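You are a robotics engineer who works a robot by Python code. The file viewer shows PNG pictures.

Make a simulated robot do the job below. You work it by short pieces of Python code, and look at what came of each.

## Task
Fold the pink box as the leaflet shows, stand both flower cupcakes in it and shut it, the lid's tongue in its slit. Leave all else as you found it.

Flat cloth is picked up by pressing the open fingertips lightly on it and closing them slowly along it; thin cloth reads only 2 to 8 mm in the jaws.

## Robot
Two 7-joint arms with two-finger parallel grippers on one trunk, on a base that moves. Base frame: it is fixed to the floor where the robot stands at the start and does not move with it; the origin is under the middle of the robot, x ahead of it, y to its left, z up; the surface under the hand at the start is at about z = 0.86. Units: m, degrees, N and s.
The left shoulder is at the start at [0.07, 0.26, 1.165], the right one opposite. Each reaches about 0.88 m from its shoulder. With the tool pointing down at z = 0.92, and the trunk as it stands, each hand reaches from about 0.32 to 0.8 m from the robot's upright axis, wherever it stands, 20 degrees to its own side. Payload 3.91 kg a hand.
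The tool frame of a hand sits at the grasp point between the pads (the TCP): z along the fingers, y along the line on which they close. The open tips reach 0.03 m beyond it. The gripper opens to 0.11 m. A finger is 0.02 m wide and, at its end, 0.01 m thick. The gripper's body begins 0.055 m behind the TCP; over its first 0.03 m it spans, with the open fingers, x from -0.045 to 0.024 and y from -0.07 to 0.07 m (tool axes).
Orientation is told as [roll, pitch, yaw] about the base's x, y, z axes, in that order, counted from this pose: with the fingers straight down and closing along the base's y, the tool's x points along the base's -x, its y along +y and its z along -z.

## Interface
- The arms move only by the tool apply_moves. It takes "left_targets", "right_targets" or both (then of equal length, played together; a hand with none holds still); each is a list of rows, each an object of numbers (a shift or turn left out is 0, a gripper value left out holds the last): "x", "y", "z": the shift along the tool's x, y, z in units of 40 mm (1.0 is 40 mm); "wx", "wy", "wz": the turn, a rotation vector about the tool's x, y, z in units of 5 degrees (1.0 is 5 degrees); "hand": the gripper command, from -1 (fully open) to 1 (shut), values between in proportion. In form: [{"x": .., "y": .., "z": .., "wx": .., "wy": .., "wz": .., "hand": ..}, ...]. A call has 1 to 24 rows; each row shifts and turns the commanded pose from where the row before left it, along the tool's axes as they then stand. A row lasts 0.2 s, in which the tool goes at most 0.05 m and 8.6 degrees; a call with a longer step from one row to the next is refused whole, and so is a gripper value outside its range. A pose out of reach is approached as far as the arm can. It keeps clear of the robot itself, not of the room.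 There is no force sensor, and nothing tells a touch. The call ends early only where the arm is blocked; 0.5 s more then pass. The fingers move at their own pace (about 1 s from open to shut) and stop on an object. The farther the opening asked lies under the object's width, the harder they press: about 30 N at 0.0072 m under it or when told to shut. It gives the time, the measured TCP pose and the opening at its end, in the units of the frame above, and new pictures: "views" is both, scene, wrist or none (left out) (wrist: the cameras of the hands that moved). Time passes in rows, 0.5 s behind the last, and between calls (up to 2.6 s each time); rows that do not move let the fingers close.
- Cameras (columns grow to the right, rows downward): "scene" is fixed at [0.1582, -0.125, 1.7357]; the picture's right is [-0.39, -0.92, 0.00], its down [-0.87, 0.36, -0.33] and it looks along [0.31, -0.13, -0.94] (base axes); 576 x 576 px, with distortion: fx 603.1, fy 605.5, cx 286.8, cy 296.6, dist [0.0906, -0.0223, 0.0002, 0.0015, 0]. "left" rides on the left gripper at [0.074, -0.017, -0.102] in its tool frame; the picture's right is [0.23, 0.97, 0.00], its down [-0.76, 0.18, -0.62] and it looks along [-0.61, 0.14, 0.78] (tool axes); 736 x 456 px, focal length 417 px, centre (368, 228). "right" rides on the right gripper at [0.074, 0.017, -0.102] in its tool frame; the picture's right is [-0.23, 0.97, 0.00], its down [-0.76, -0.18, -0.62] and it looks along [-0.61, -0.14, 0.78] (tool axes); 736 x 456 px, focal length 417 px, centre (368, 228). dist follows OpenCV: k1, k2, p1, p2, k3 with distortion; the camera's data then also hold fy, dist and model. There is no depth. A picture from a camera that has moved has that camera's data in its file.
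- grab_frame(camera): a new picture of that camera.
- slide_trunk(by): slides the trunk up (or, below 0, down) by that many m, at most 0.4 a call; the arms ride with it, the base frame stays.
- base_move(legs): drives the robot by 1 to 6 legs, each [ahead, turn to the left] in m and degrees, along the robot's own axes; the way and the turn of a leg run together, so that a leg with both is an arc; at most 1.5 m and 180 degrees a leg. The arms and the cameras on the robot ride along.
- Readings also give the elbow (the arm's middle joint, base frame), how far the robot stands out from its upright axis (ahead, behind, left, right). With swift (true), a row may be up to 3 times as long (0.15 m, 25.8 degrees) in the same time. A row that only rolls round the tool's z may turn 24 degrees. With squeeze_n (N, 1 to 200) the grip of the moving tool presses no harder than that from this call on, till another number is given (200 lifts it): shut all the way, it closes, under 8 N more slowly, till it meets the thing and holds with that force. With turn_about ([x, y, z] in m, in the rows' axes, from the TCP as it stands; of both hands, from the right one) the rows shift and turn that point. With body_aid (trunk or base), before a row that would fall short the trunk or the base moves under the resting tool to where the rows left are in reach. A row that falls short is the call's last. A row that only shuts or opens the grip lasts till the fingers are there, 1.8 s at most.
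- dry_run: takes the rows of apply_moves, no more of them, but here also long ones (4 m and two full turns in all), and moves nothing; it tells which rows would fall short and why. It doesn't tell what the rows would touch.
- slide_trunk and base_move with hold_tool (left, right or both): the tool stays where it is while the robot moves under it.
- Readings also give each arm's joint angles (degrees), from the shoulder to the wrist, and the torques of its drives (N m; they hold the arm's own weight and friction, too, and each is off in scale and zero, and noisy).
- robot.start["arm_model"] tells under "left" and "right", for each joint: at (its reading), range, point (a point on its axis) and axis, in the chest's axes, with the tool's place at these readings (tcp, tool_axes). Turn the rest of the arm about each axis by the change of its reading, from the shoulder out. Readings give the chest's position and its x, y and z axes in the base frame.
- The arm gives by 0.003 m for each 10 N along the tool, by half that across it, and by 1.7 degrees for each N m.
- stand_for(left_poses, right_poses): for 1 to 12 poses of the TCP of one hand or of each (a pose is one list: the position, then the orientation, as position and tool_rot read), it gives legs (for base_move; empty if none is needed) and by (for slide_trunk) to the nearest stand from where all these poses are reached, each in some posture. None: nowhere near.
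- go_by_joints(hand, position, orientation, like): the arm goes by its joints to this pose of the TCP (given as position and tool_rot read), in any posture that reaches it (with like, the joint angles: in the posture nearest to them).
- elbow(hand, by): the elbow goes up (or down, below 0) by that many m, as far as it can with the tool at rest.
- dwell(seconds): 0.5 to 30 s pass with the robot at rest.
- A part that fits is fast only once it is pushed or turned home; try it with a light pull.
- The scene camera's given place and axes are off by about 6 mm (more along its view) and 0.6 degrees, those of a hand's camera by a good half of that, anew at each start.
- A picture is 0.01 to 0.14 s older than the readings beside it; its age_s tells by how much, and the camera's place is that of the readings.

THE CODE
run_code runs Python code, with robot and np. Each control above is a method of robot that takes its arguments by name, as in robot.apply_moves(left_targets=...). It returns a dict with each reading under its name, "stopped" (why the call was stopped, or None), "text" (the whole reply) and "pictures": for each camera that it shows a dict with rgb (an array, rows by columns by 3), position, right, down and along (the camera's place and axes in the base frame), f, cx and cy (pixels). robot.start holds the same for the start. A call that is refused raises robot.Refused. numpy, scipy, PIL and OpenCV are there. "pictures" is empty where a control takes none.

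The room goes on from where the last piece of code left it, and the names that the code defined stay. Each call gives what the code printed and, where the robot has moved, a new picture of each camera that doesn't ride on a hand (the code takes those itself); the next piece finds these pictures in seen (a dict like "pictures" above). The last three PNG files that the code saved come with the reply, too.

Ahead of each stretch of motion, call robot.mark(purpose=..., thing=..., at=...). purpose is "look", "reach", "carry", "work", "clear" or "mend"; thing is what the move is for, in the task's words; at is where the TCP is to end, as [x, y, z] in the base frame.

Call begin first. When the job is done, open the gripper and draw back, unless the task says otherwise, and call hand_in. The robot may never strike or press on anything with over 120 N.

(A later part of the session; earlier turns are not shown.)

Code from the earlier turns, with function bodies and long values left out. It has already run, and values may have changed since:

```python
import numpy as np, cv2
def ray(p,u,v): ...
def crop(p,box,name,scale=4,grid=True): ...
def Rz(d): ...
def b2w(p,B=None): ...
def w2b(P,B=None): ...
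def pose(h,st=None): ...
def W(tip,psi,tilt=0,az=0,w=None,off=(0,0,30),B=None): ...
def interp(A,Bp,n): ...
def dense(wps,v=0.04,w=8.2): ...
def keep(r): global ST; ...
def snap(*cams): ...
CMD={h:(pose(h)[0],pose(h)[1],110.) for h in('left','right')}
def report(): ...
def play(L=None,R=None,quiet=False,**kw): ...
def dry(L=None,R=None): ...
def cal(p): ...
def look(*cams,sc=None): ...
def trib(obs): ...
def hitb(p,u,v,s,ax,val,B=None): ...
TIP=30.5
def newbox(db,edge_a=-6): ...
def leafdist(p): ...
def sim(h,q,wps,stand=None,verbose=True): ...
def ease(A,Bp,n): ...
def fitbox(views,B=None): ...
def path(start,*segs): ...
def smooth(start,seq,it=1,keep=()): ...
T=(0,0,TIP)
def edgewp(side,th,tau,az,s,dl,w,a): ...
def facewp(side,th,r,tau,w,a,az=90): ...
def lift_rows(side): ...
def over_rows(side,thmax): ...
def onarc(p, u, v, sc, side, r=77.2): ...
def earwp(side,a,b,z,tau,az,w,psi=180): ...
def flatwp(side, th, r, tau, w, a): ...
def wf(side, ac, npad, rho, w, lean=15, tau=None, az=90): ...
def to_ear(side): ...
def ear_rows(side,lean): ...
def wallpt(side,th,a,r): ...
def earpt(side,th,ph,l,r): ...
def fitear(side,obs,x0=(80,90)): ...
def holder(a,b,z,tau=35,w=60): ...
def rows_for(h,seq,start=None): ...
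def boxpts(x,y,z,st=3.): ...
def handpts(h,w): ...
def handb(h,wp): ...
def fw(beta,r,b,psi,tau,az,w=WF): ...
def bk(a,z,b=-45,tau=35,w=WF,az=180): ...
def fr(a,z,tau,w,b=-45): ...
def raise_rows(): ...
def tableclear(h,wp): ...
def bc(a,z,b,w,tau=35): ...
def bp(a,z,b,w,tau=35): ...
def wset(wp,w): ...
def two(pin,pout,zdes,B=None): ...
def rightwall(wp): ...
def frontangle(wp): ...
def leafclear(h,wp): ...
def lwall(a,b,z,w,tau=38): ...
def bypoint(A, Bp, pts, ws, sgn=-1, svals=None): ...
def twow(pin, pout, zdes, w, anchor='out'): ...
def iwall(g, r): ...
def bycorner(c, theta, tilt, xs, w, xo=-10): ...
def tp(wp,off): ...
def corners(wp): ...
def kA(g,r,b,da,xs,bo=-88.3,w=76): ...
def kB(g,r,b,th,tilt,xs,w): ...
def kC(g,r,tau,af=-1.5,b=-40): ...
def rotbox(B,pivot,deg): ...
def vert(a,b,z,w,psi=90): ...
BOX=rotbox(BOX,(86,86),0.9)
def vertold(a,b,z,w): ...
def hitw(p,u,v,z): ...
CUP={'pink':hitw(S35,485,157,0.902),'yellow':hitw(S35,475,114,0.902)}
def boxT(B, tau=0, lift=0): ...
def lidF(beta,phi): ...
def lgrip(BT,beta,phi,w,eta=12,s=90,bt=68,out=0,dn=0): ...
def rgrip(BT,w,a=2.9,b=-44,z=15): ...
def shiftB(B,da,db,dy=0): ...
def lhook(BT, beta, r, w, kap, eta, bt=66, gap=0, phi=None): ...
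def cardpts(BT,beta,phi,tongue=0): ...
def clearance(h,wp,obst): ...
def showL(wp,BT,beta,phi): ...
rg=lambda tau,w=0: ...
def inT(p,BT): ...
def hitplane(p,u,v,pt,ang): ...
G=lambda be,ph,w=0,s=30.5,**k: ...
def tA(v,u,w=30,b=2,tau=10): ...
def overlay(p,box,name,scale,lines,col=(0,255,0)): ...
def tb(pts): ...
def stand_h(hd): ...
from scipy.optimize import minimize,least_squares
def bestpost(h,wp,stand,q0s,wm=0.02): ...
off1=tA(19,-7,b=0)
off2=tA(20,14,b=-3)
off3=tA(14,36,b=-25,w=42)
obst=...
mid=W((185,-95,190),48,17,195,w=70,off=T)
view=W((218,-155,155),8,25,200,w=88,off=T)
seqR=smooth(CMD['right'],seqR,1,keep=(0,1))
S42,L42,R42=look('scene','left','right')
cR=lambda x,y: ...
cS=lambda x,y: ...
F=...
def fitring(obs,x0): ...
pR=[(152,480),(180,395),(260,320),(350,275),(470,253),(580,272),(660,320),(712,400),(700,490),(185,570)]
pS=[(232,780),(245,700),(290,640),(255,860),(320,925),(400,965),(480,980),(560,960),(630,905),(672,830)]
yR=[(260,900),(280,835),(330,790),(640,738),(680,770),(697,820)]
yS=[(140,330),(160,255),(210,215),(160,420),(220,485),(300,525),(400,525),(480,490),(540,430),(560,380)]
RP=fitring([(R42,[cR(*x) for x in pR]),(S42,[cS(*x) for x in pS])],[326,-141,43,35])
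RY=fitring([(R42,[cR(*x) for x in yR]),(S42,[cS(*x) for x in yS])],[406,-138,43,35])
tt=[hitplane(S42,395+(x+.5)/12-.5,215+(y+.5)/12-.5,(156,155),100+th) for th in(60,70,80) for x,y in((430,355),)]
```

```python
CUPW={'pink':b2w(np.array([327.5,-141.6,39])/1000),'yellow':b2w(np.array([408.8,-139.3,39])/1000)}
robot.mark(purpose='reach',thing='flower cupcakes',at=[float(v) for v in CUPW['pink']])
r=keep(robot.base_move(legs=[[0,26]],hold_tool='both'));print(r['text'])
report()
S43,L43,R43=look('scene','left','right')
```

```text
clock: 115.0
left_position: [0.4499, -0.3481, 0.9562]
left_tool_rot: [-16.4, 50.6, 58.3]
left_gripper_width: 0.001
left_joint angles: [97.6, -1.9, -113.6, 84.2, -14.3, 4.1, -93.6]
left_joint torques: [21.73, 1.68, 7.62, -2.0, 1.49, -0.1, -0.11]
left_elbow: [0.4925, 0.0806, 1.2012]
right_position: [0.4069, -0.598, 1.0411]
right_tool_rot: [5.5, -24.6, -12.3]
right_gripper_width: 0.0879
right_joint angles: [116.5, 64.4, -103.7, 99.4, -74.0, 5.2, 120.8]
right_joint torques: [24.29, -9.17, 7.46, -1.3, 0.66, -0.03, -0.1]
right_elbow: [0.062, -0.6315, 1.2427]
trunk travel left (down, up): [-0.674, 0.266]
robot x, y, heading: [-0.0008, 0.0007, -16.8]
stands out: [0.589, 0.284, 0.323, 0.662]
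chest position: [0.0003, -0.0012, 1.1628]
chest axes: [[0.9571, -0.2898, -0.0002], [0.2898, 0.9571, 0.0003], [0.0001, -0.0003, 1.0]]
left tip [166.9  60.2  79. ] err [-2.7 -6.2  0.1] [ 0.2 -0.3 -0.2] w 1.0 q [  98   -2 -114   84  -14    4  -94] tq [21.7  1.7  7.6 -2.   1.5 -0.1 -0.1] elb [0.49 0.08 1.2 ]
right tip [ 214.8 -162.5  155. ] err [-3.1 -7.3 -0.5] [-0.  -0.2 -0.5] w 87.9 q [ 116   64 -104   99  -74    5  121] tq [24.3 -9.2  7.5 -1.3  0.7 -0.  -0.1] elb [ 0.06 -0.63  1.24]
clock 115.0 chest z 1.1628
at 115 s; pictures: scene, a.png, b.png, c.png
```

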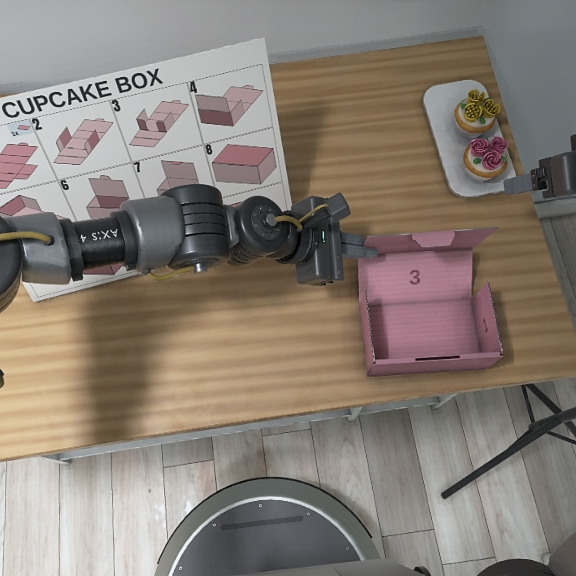

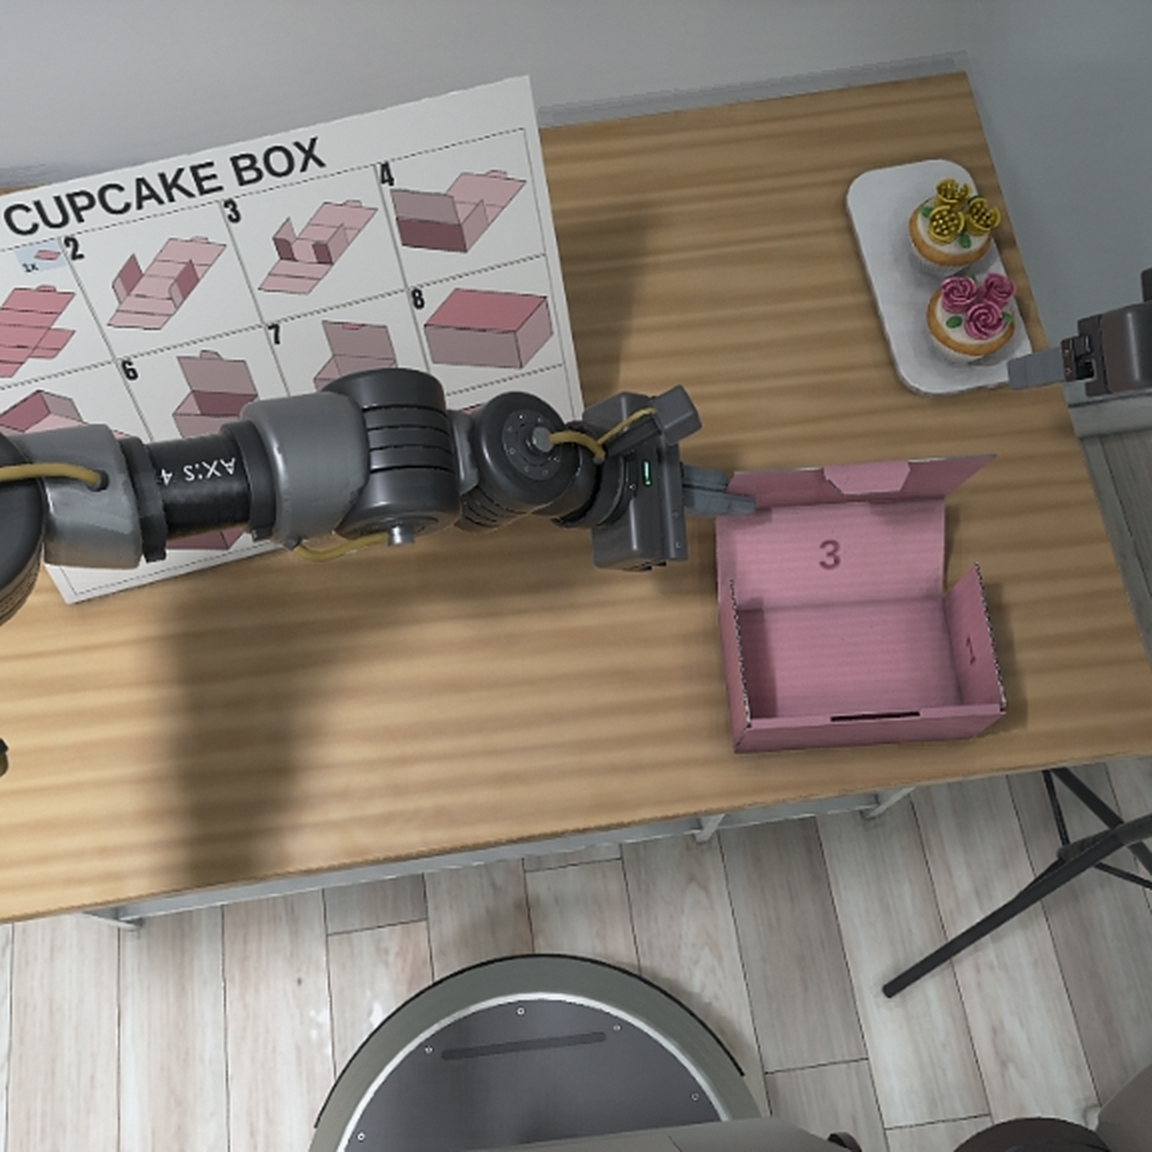

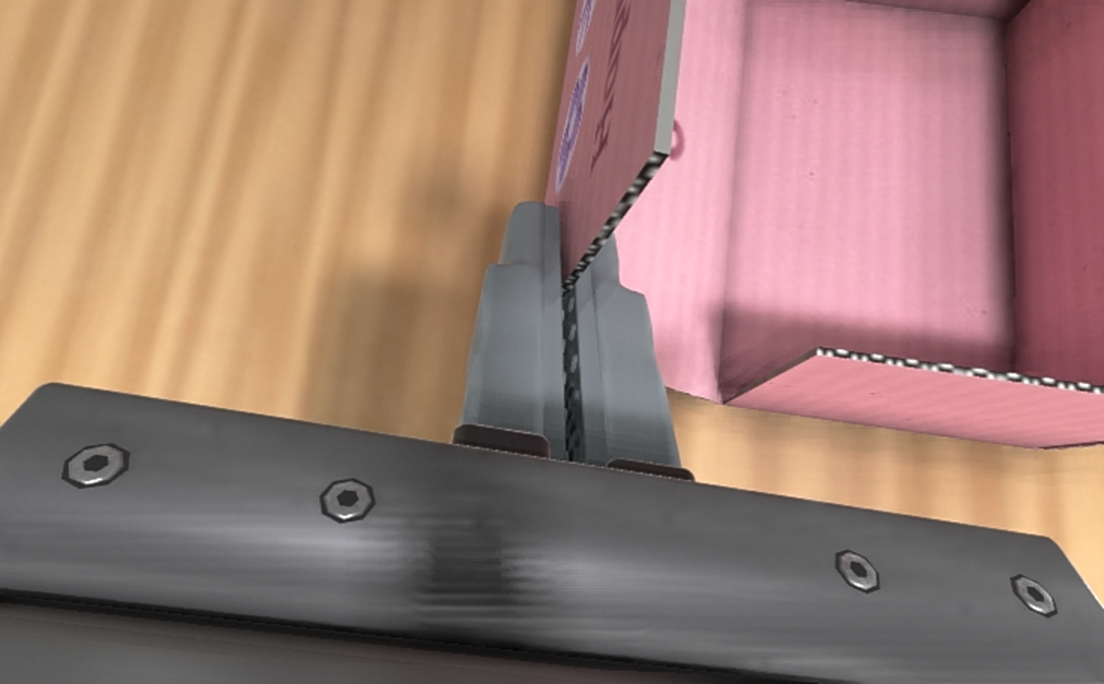

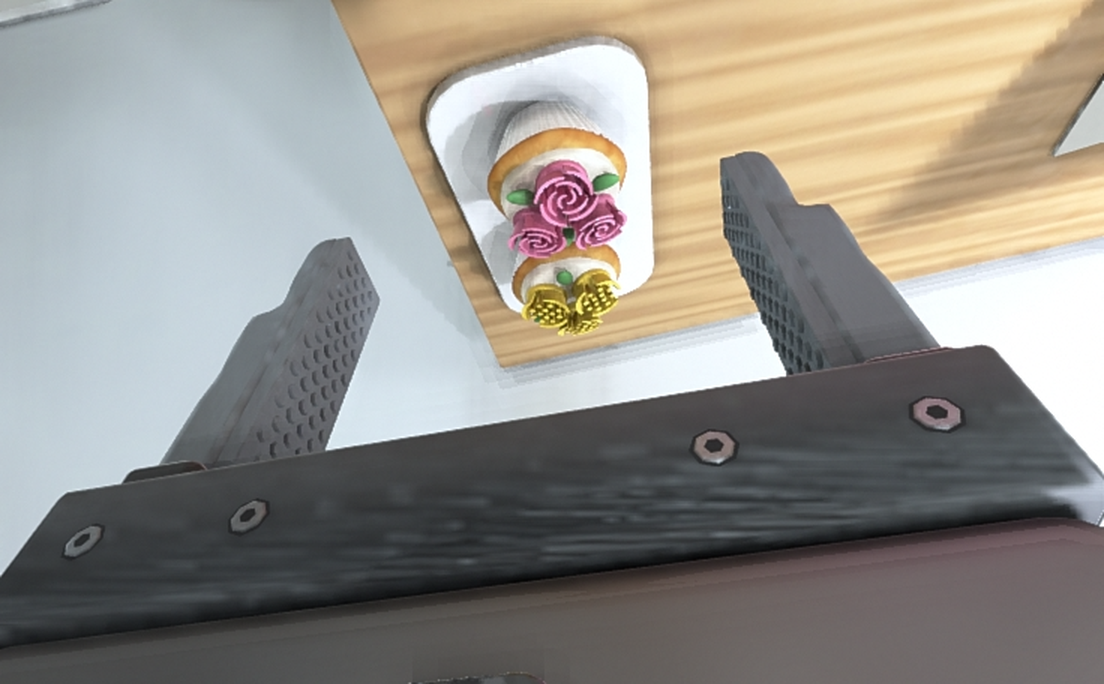

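```python
for h in('left','right'):
    P,R=pose(h)[:2];CMD[h]=(np.array(P),np.array(R),CMD[h][2])
crop(S43,(350,270,510,385),'a.png',8)
crop(L43,(460,0,736,310),'b.png',3.5)
```

```text
at 115 s; pictures: a.png, b.png
```

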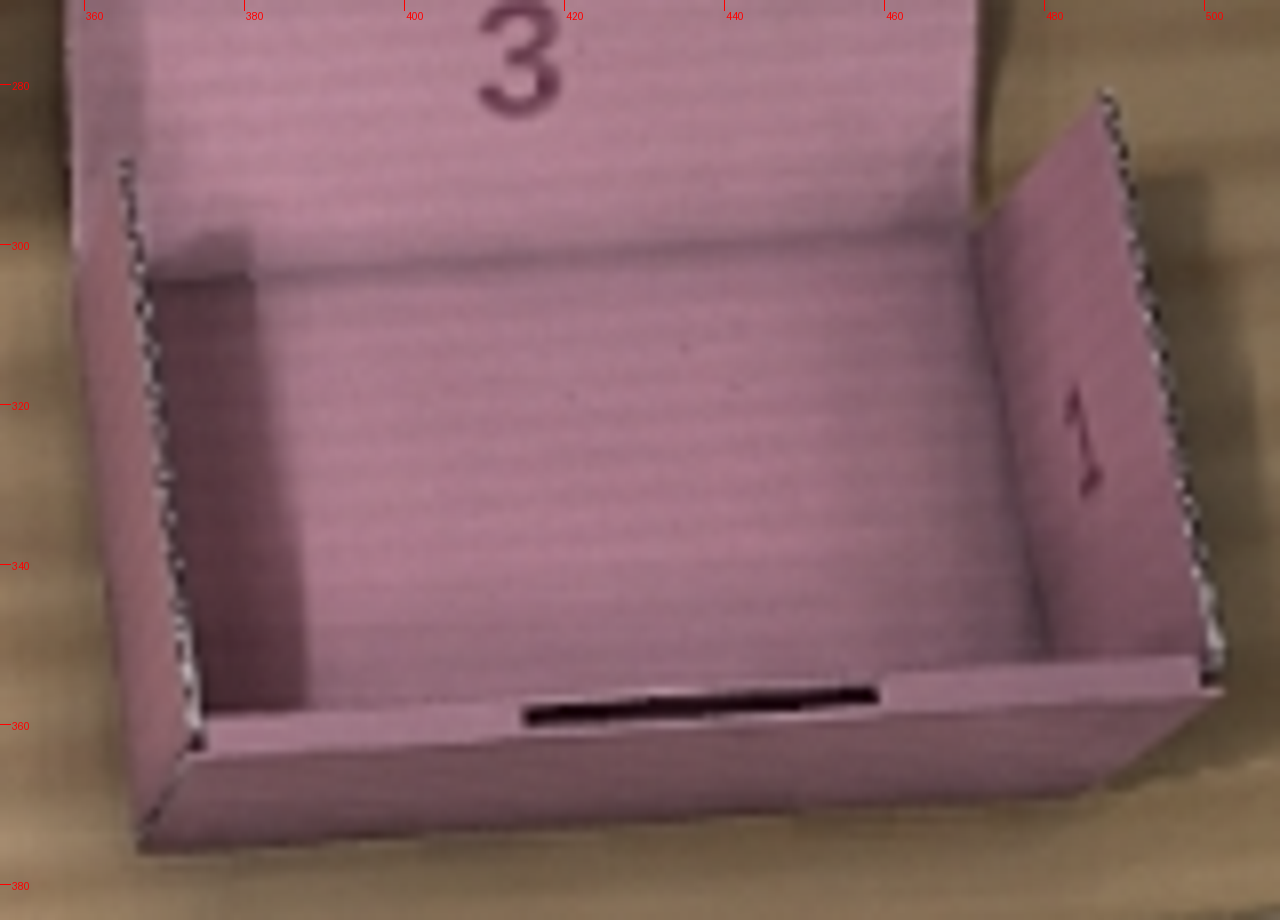

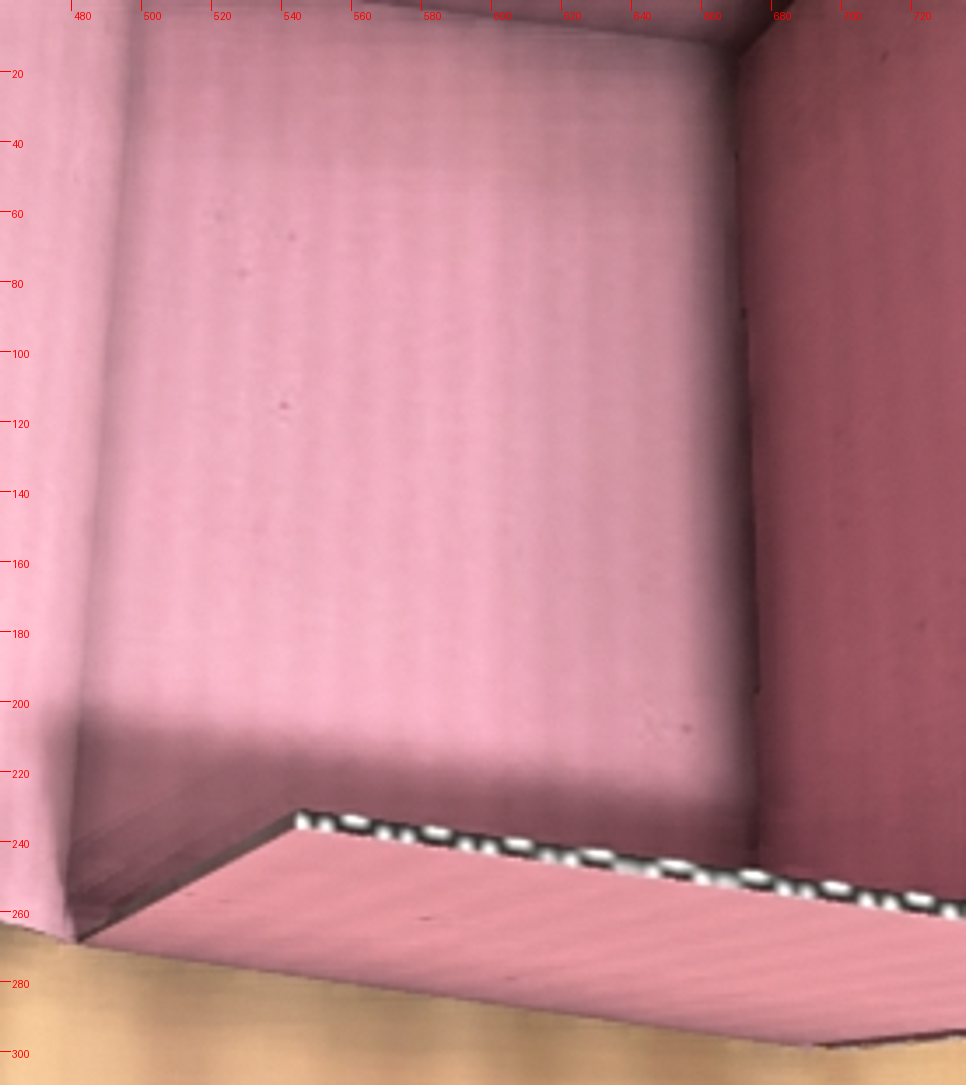

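```python
c8=lambda x,y:(350+(x+.5)/8-.5,270+(y+.5)/8-.5);c35=lambda x,y:(460+(x+.5)/3.5-.5,(y+.5)/3.5-.5)
for nm,xy,z in(('FLb',(138,853),0.7),('FRb',(1085,795),0.7),('FLt',(190,757),78.5),('FRt',(1222,693),78.5),('slitL',(523,718),79),('slitR',(879,694),79),('wallLB',(126,158),77.2),('wallRB',(1105,90),77.2),('h1R',(972,230),1.5),('h1',(400,268),1.5),('innerL',(205,719),79),('innerR',(1198,656),79)): print(nm,hitb(S43,*c8(*xy),1,2,z))
for nm,xy,z in(('LB bottom',(78,943),0.7),('LF bottom',(822,1047),0.7),('LB top',(297,821),77.2),('in R',(738,55),1.5),('in L',(758,700),1.5),('h1',(130,10),1.5)): print(nm,hitb(L43,*c35(*xy),1,2,z))
```

```text
FLb [-2.6 79.9  0.7]
FRb [ -3.7 -94.7   0.7]
FLt [-2.6 80.2 78.5]
FRt [ -3.5 -94.3  78.5]
slitL [ 0.1 23.2 79. ]
slitR [  0.1 -37.1  79. ]
wallLB [106.4  78.2  77.2]
wallRB [106.2 -95.4  77.2]
h1R [106.6 -93.4   1.5]
h1 [107.   16.4   1.5]
innerL [ 3.6 77.  79. ]
innerR [  3.  -91.4  79. ]
LB bottom [104.3  77.5   0.7]
LF bottom [-5.2 77.6  0.7]
LB top [103.9  76.4  77.2]
in R [  1.9 -93.8   1.5]
in L [ 2.8 25.2  1.5]
h1 [107.6 -87.7   1.5]
at 115 s; pictures: none, as the robot has not moved
```

```python
BOX=shiftB(BOX,-2.35,-7.3,-0.3);B0=boxT(BOX);print(BOX)
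ring=lambda c,r,n=24:np.array([c+[r*np.cos(t),r*np.sin(t),0] for t in np.linspace(0,2*np.pi,n,endpoint=False)])
overlay(R43,(300,40,450,240),'a.png',5,[ring(CUPW['pink'],0.0343),ring(CUPW['yellow'],0.0338)])
def cupw(c,psi,tilt,w,dz=0,back=0):
    # the rim's centre c (box mm) lies between the pads, 14 mm above the tips; the wrist leans to the camera's side
    return W(np.array(c,float)+[0,0,dz],psi,tilt,180+psi,w=w,off=(0,0,TIP-14+back))
pk=w2b(CUPW['pink'])*1000;yl=w2b(CUPW['yellow'])*1000;print(pk,yl)
def cuppts(c):
    c=np.array(c,float);pts=[]
    for dz,r in((-33,22),(-24,25),(-15,28.5),(-6,32),(0,34.3),(6,31),(14,30),(22,32),(28,31),(30,20),(30,10)):
        pts+=[c+[r*np.cos(t),r*np.sin(t),dz] for t in np.linspace(0,2*np.pi,72)]
    return b2w(np.array(pts)/1000)
print(np.round(tp(CMD['left'],T),1))
obst=dict(cardpts(B0,36,100,73),lh=np.vstack([CMD['left'][0]+v/1000@CMD['left'][1].T for v in handpts('left',1.5).values()]))
PR=np.array([63.5,-43,34.0]);PL=np.array([63.5,43,34.0])
gP=cupw(pk,3,14,88);putP=cupw(PR,92,14,75)
print(clearance('right',gP,{'y':cuppts(yl),'p':cuppts(pk)}),clearance('right',putP,obst))
gY=cupw(yl,12,22,88);putY=cupw(PL,92,22,74)
print(clearance('right',gY,{'y':cuppts(yl)}),clearance('right',putY,dict(obst,p=cuppts(PR))))
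dry(None,[cupw(pk,3,14,88,back=55),gP,cupw(pk,3,14,68,dz=45),cupw((190,-165,120),45,14,68),cupw((75,-100,128),85,14,68),cupw((63.5,-45,120),92,14,68),putP,cupw(PR,92,14,75,dz=85),cupw((200,-165,125),50,18,88),cupw(yl,12,22,88,back=55),gY,cupw(yl,12,22,68,dz=45),cupw((190,-165,120),50,22,68),cupw((75,-100,128),85,22,68),cupw((63.5,35,120),92,22,68),putY])
```

```text
{'o': array([ 0.2635, -0.3814,  0.8589]), 'yaw': np.float64(-18.941152782139962)}
[ 330.5487 -132.5711   39.    ] [ 411.8355 -129.8454   39.    ]
[168.9  68.   78.7]
{'f+/p': 9.7, 'f-/p': 9.7} {'f+/walls': 6.3, 'f-/back': 14.4}
{'f+/y': 9.7, 'f-/y': 9.7} {'f+/walls': 6.9, 'f-/back': 14.2, 'body/tongue': 11.3, 'body/walls': 12.5}
every row is in reach
at 115 s; pictures: scene, a.png
```

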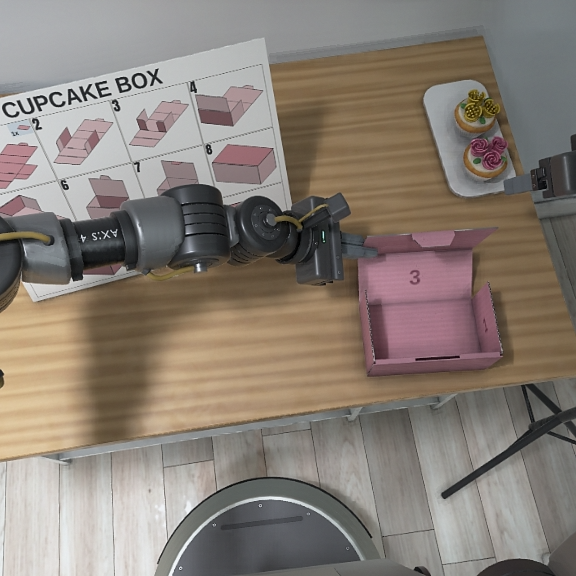

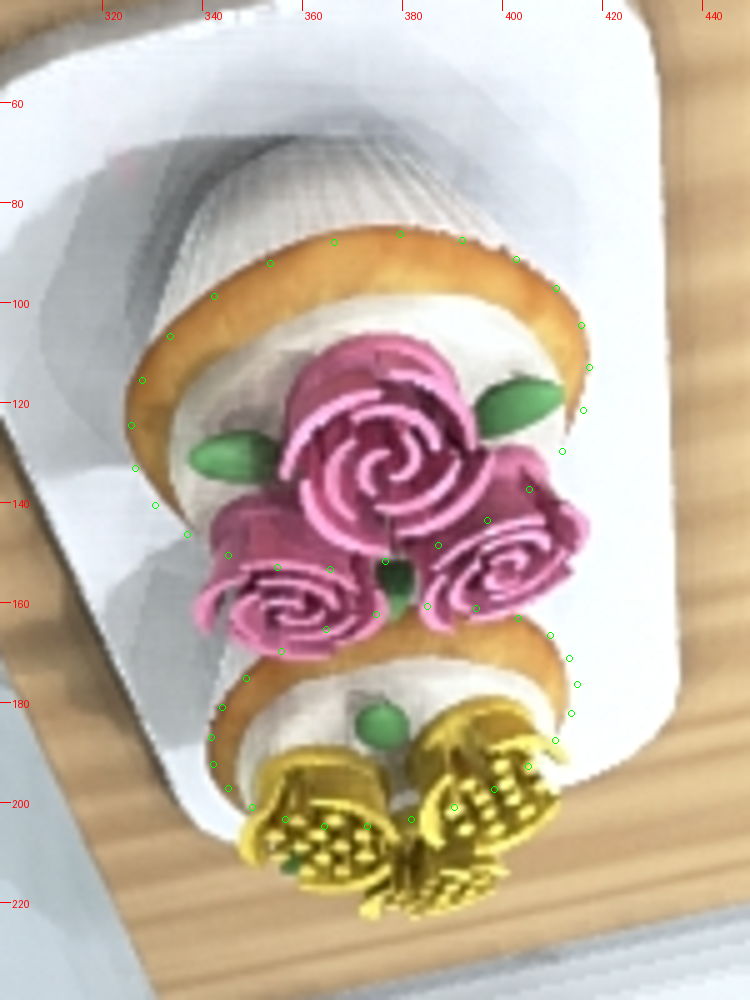

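```python
pre=cupw(pk+[-8,0,0],3,15,88,back=58)
seqR=interp(CMD['right'],pre,4)+ease(pre,gP,4) if False else interp(CMD['right'],pre,4)+[cupw(pk+[-3,0,0],3,14.5,88,back=34),cupw(pk,3,14,88,back=15),cupw(pk,3,14,84,back=4),cupw(pk,3,14,79)]
seqR=smooth(CMD['right'],seqR,1)
print([clearance('right',wp,{'y':cuppts(yl),'p':cuppts(pk)}) for wp in seqR])
robot.mark(purpose='reach',thing='pink flower cupcake',at=[float(v) for v in gP[0]])
play(None,seqR)
R44=cal(snap('right'))
overlay(R44,(130,0,620,320),'a.png',2.5,[ring(CUPW['pink'],0.0343)])
```

```text
[{}, {}, {}, {}, {'f+/p': 12.2, 'f-/p': 11.9}, {'f+/p': 10.2, 'f-/p': 10.1}, {'f+/p': 7.7, 'f-/p': 7.7}, {'f+/p': 5.2, 'f-/p': 5.2}]
left tip [168.9  68.5  78.8] err [ 0.1  0.1 -0.2] [0. 0. 0.] w 1.0 q [  98   -2 -114   84  -14    4  -94] tq [22.5  1.6  7.9 -2.   1.4 -0.1 -0. ] elb [0.49 0.08 1.2 ]
right tip [ 334.3 -132.9   24. ] err [ 0.4 -0.6 -1.9] [ 0.2 -0.1 -0. ] w 79.4 q [  99   38 -112   58  -66    9  113] tq [34.8 -2.   6.2 -2.   0.5 -0.1 -0.1] elb [ 0.23 -0.56  1.2 ]
clock 116.9 chest z 1.1641
at 117 s; pictures: scene, a.png
```

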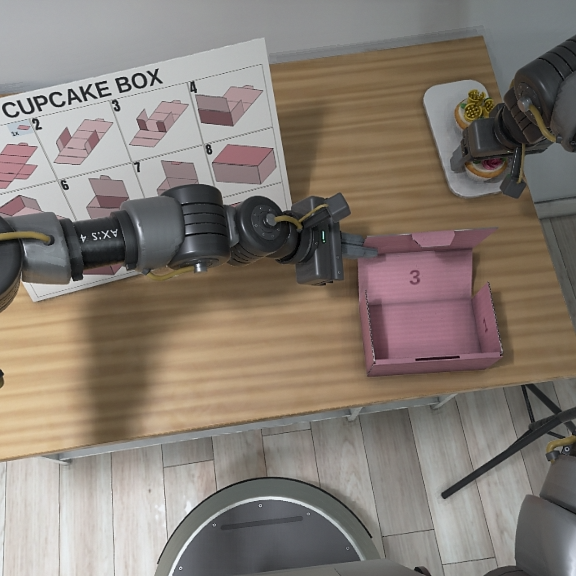

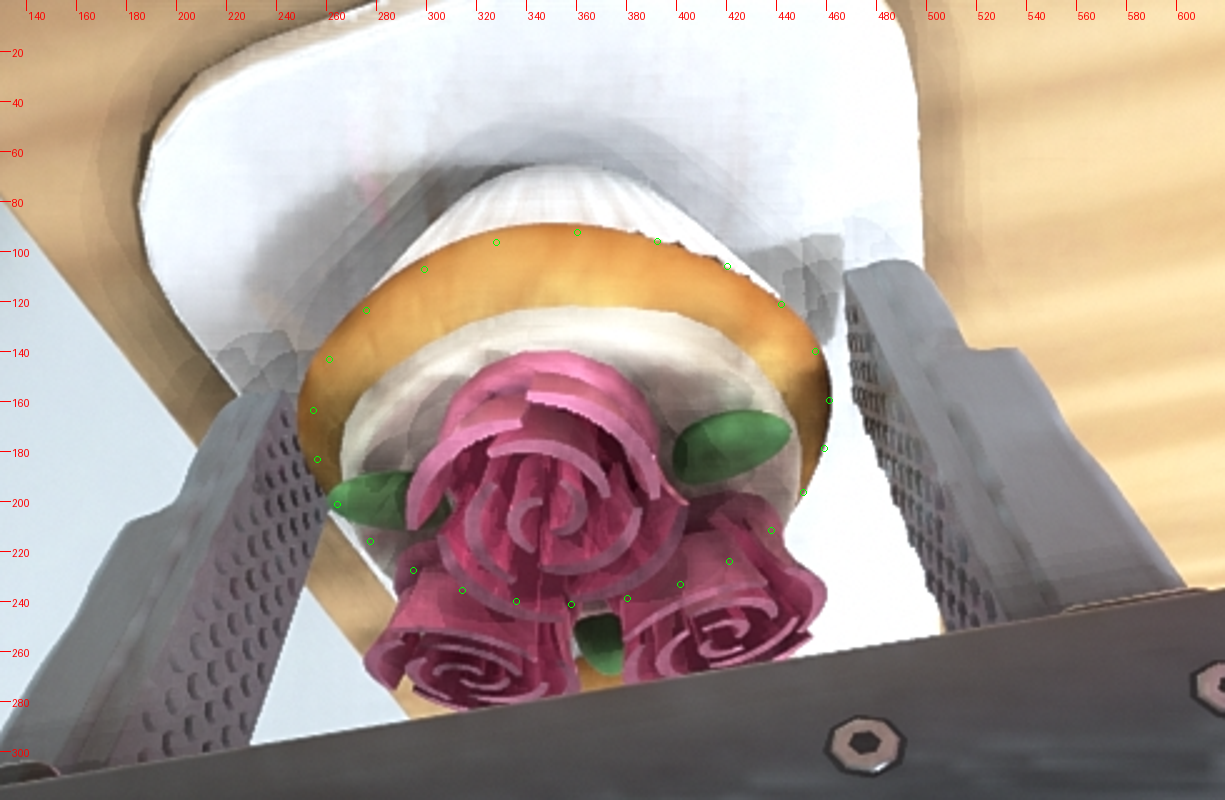

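```python
c25=lambda x,y:(130+(x+.5)/2.5-.5,(y+.5)/2.5-.5)
p44=[(298,420),(312,362),(365,297),(440,250),(500,230),(560,223),(620,229),(700,254),(780,302),(820,350),(832,400),(822,460),(318,485)]
RP=fitring([(R44,[c25(*x) for x in p44]),(R42,[cR(*x) for x in pR]),(S42,[cS(*x) for x in pS])],[330,-132,39,35]);print(RP)
def f1(z):
    X=np.array([hitb(R44,*c25(*x),1,2,z) for x in p44]);s=least_squares(lambda c:np.hypot(X[:,0]-c[0],X[:,1]-c[1])-c[2],[330,-132,35]);return np.round(s.x,1)
print(f1(37),f1(39),f1(41))
c=f1(39);Pm,Rm=pose('right');off=Rm.T@(b2w(np.array([c[0],c[1],39])/1000)-Pm)*1000;print('rim centre in tool',np.round(off,1))
P,R,w=CMD['right'];g=(P+R@np.array([0,np.clip(off[1],-2,2),0])/1000,R,79)
robot.mark(purpose='reach',thing='pink flower cupcake',at=[float(v) for v in g[0]])
play(None,[g,(g[0],R,0)],squeeze_n=6)
R45=cal(snap('right'));crop(R45,(130,0,620,320),'a.png',2.5)
```

```text
(array([ 330.4, -133. ,   38.7,   34.8]), np.float64(0.57))
[ 332.4 -133.5   35.9] [ 330.4 -133.2   35.2] [ 328.4 -132.9   34.5]
rim centre in tool [ 0.1 -0.1 14.5]
left tip [168.9  68.6  79. ] err [0.  0.2 0. ] [0. 0. 0.] w 1.0 q [  98   -2 -114   84  -14    4  -94] tq [21.6  1.7  7.8 -2.5  1.5 -0.2 -0.1] elb [0.49 0.08 1.2 ]
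right tip [ 333.  -133.2   25.2] err [-0.9 -0.8 -0.7] [ 0.2 -0.1 -0. ] w 60.3 q [  99   38 -112   58  -66   10  113] tq [34.5 -2.5  5.6 -1.7  0.5 -0.1 -0. ] elb [ 0.23 -0.56  1.2 ]
clock 119.4 chest z 1.1641
at 119 s; pictures: scene, a.png
```

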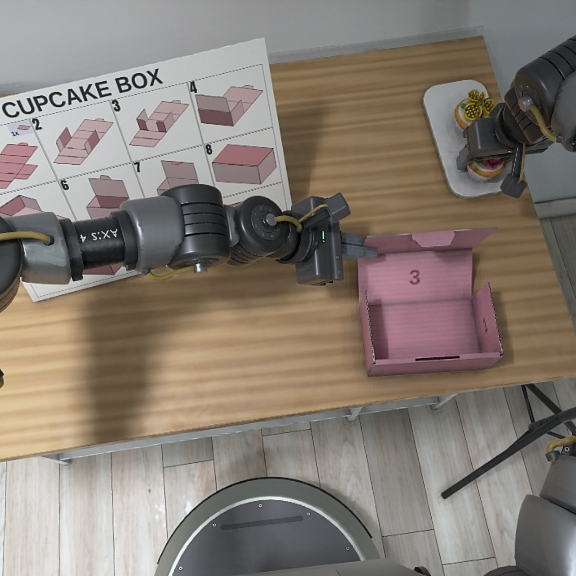

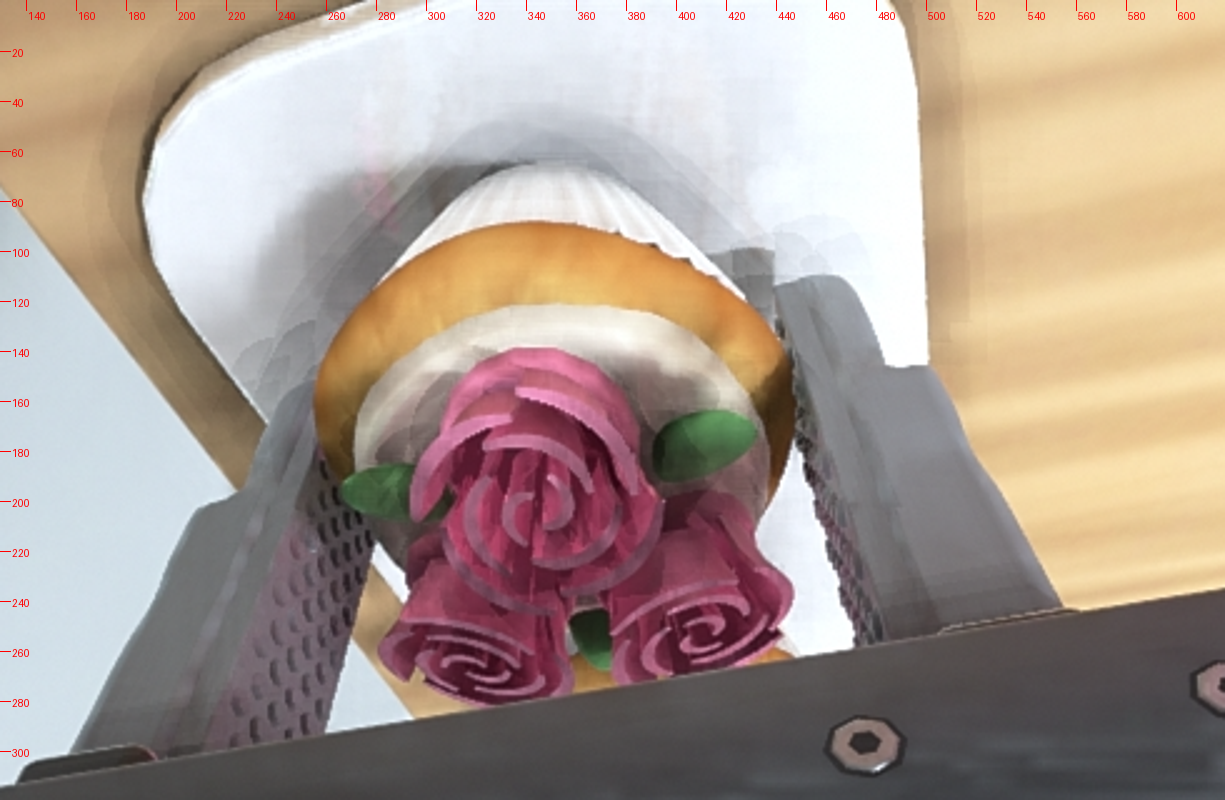

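```python
robot.mark(purpose='reach',thing='pink flower cupcake',at=[float(v) for v in g[0]])
play(None,[(g[0],g[1],64.5)],squeeze_n=4)
R46=cal(snap('right'));crop(R46,(130,0,620,320),'a.png',2.5)
```

```text
left tip [168.9  68.5  79. ] err [0.1 0.1 0. ] [0. 0. 0.] w 1.0 q [  98   -2 -114   84  -14    4  -94] tq [22.5  1.7  7.8 -2.   1.5 -0.1 -0. ] elb [0.49 0.08 1.2 ]
right tip [ 332.9 -133.2   26.3] err [-0.9 -0.8  0.4] [0.3 0.  0. ] w 64.9 q [  99   38 -112   58  -66   10  113] tq [36.  -2.8  5.9 -1.6  0.4 -0.  -0. ] elb [ 0.23 -0.56  1.2 ]
clock 121.1 chest z 1.1641
at 121 s; pictures: scene, a.png
```

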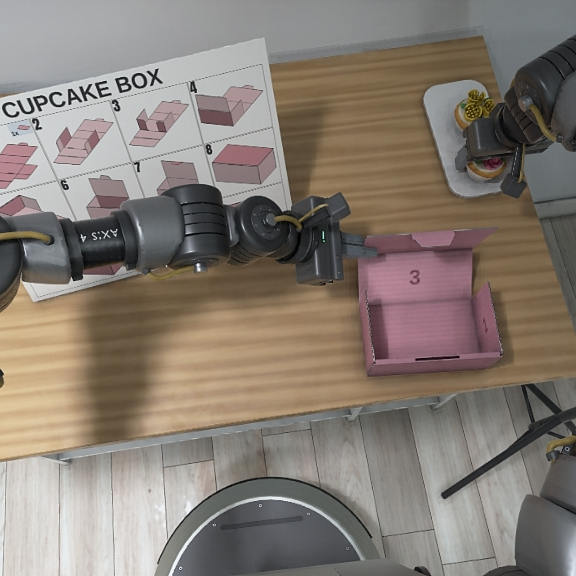

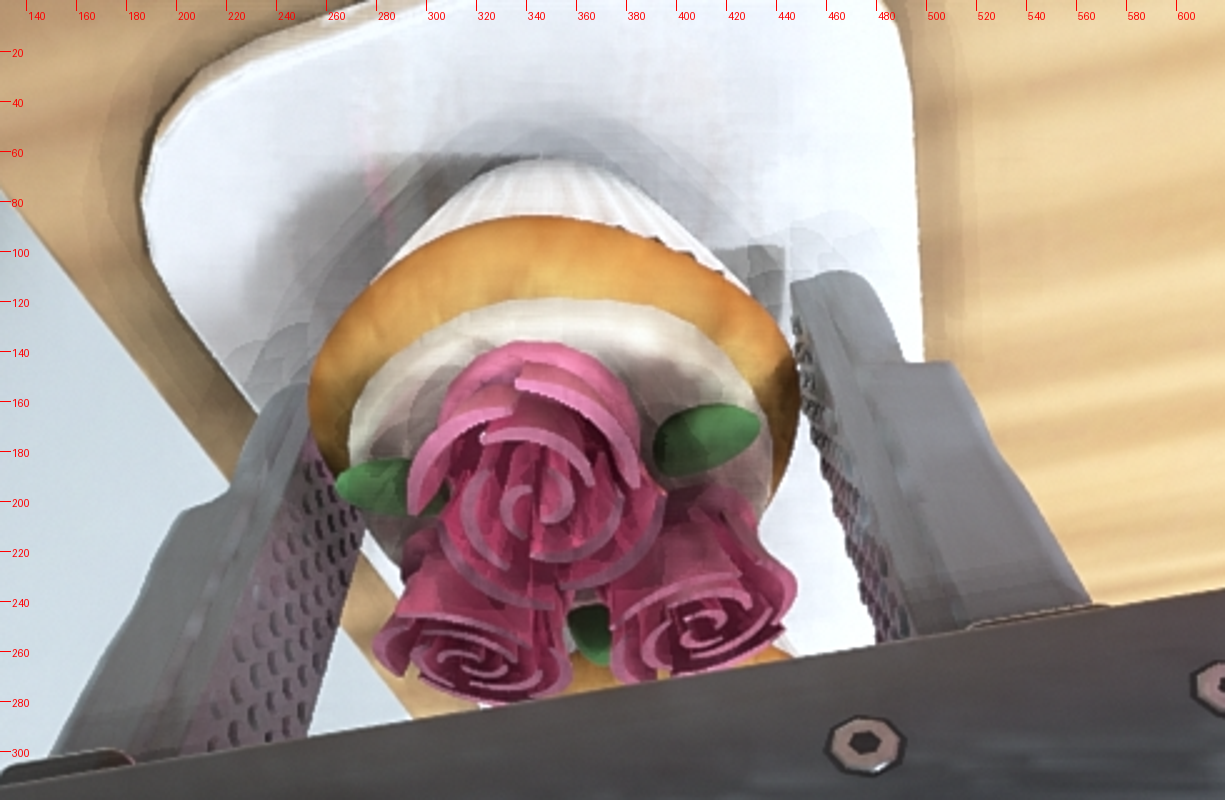

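```python
keep(robot.dwell(seconds=2));report()
R47=cal(snap('right'));crop(R47,(130,0,620,320),'a.png',2.5)
def rimwidth(p):
    im=np.asarray(p['rgb']).astype(float);r,g_,b=im[...,0],im[...,1],im[...,2]
    m=(r>b*1.6)&(g_>b*1.15)&(r>g_*1.12)&(r>60);m[:, :235]=0;m[:,480:]=0;m[:80]=0;m[200:]=0
    n,lab,st,_=cv2.connectedComponentsWithStats(m.astype('uint8'));k=1+np.argmax(st[1:,4]);return st[k]
for p in(R44,R45,R46,R47): print(rimwidth(p))
crop(R47,(400,90,500,220),'b.png',7);crop(R47,(215,120,315,250),'c.png',7)
```

```text
left tip [169.   68.6  79. ] err [0.1 0.3 0. ] [0. 0. 0.] w 1.0 q [  98   -2 -114   84  -14    4  -94] tq [22.   1.4  7.7 -1.5  1.5 -0.2 -0. ] elb [0.49 0.08 1.2 ]
right tip [ 332.8 -133.    25.9] err [-1.  -0.7  0.1] [ 0.4  0.1 -0.1] w 69.5 q [  99   37 -112   58  -67   10  113] tq [36.3 -1.8  5.9 -2.   0.4  0.  -0.1] elb [ 0.23 -0.56  1.2 ]
clock 123.1 chest z 1.1641
[ 249   89  212  108 7430]
[ 256   89  193  109 6564]
[ 253   86  197  110 6712]
[ 247   88  208  107 7132]
at 123 s; pictures: scene, a.png, b.png, c.png
```

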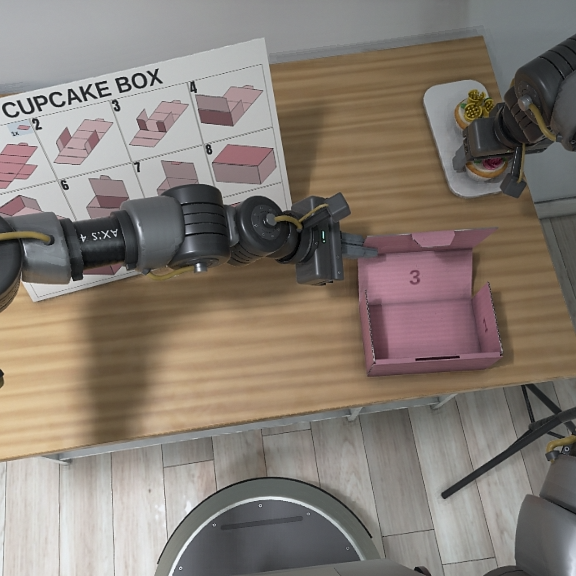

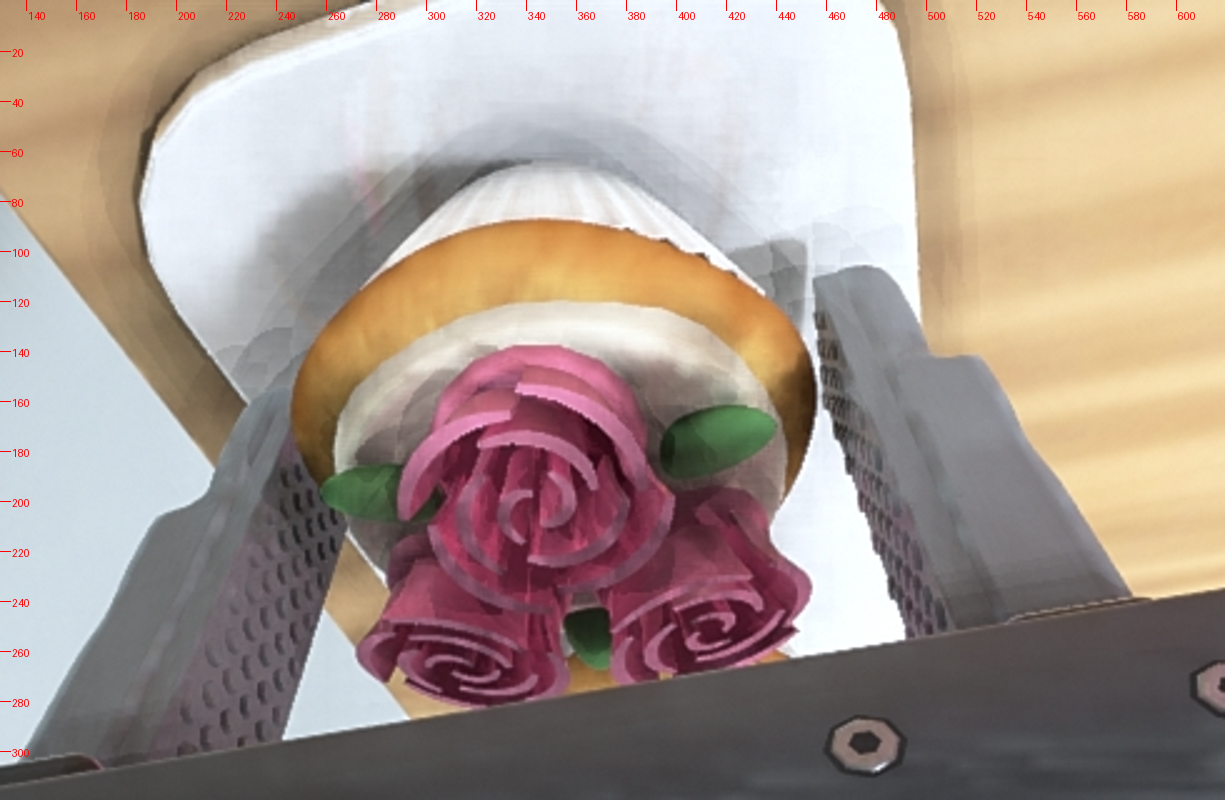

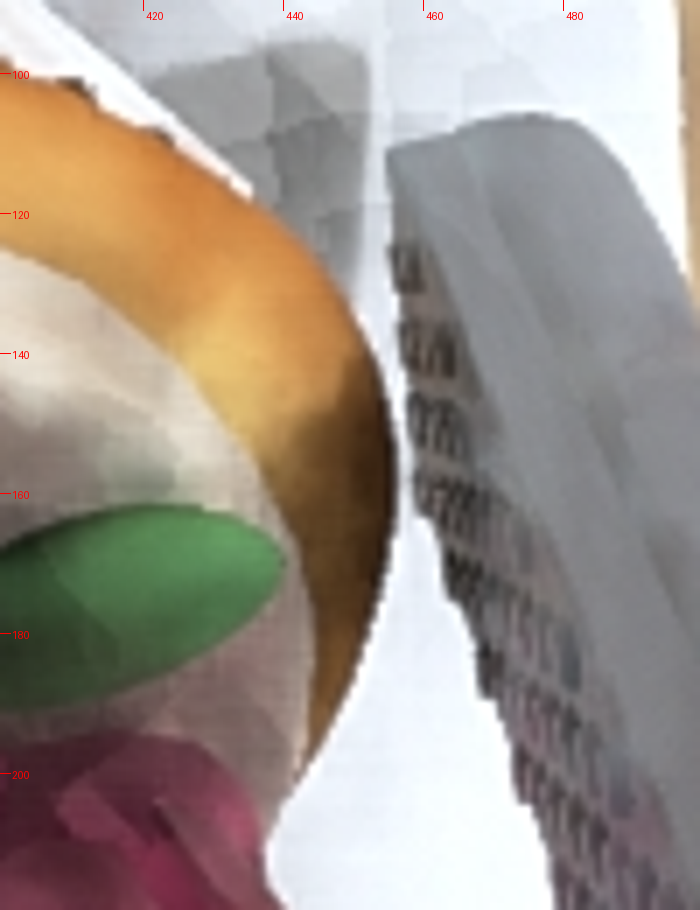

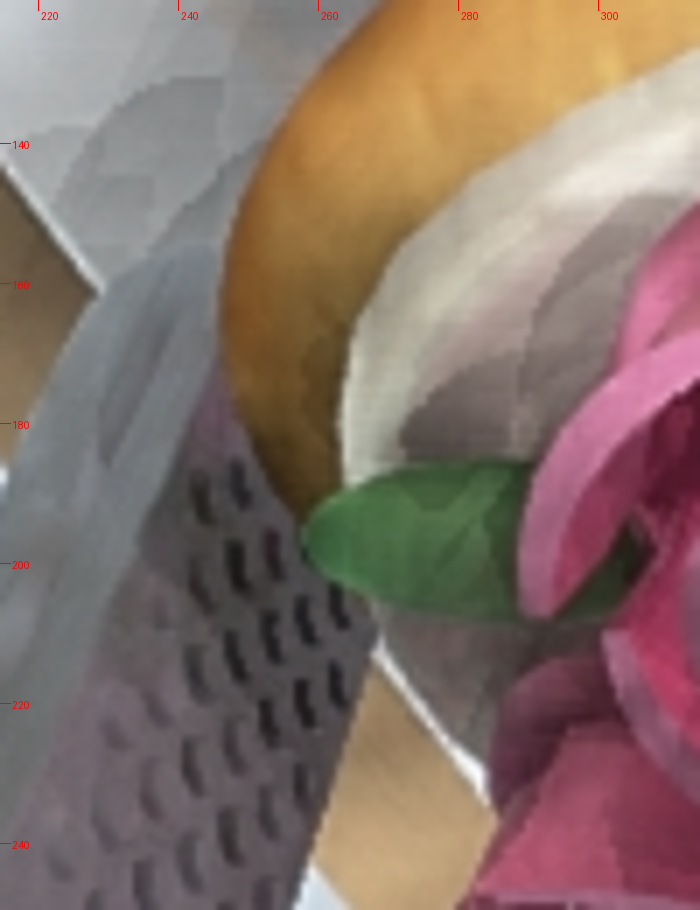

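```python
play(None,[(g[0],g[1],0)],squeeze_n=3.5)
R48=cal(snap('right'));crop(R48,(130,0,620,320),'a.png',2.5);print(rimwidth(R48))
```

```text
left tip [168.9  68.5  78.9] err [ 0.1  0.1 -0.1] [0. 0. 0.] w 1.0 q [  98   -2 -114   84  -14    4  -94] tq [21.6  1.7  8.3 -1.9  1.4 -0.  -0.1] elb [0.49 0.08 1.2 ]
right tip [ 333.1 -133.1   26. ] err [-0.6 -0.5  0.2] [-0.2  0.2 -0. ] w 59.0 q [  99   37 -112   58  -67    9  113] tq [36.1 -1.9  6.  -1.9  0.4  0.  -0.1] elb [ 0.24 -0.56  1.2 ]
clock 125.2 chest z 1.1641
[ 258   88  189  110 6400]
at 125 s; pictures: scene, a.png
```

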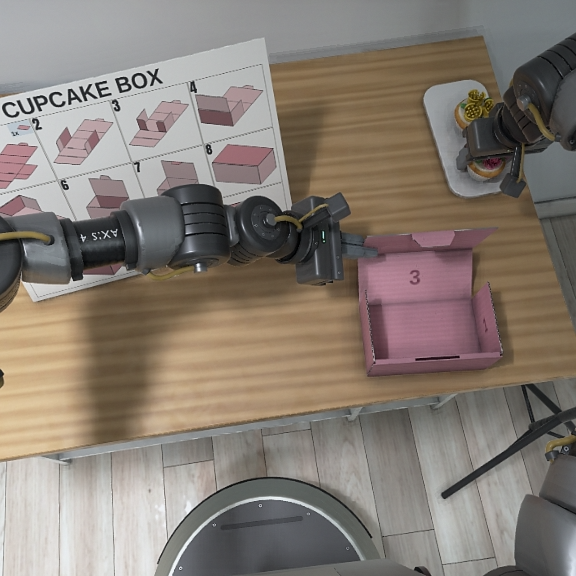

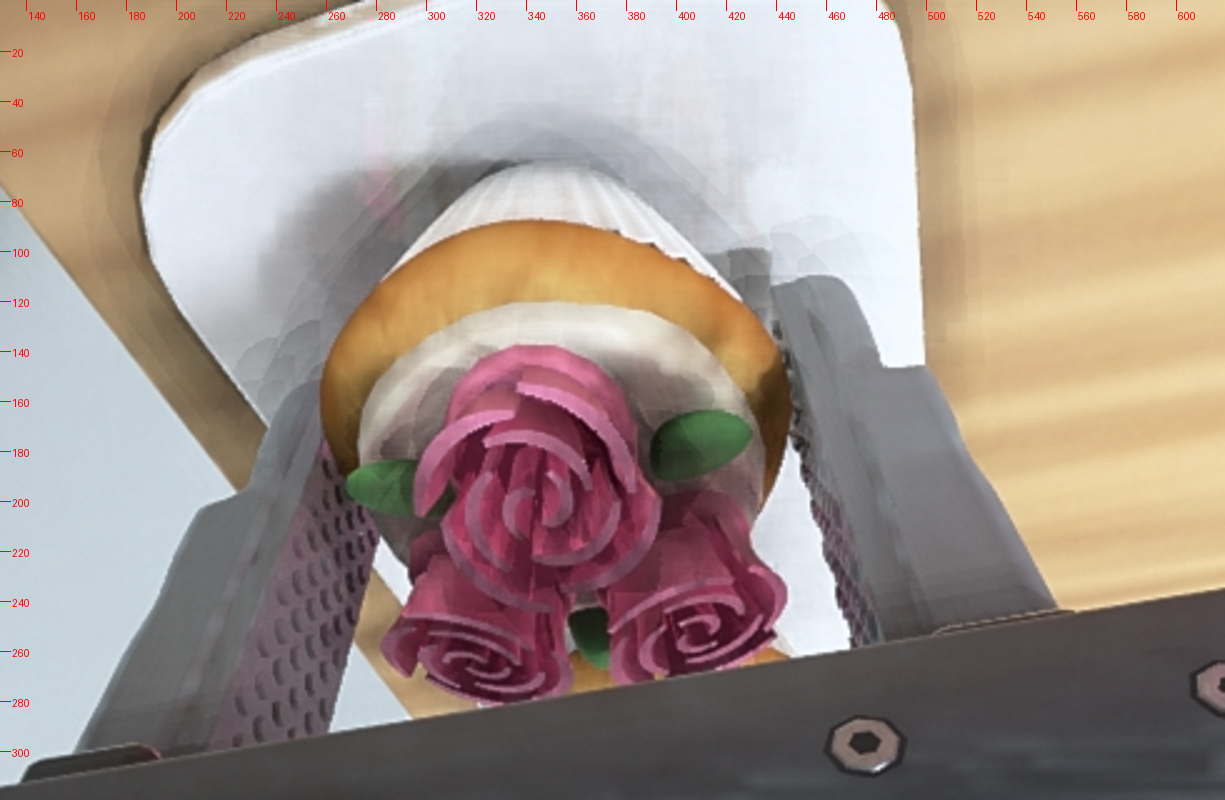

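```python
play(None,[CMD['right']]*3)
R49=cal(snap('right'));crop(R49,(130,0,620,320),'a.png',2.5);print(rimwidth(R49))
```

```text
left tip [168.9  68.6  79. ] err [0.  0.2 0. ] [0. 0. 0.] w 1.0 q [  98   -2 -114   84  -14    4  -94] tq [22.   1.8  8.1 -2.   1.5 -0.1 -0.1] elb [0.49 0.08 1.2 ]
right tip [ 332.9 -133.3   25.8] err [-0.9 -0.8 -0. ] [-0.1  0.2  0. ] w 56.2 q [  99   37 -112   58  -67   10  112] tq [34.2 -1.8  5.6 -2.   0.4 -0.  -0.1] elb [ 0.24 -0.56  1.2 ]
clock 126.4 chest z 1.1641
[ 262   89  180  111 6085]
at 126 s; pictures: scene, a.png
```

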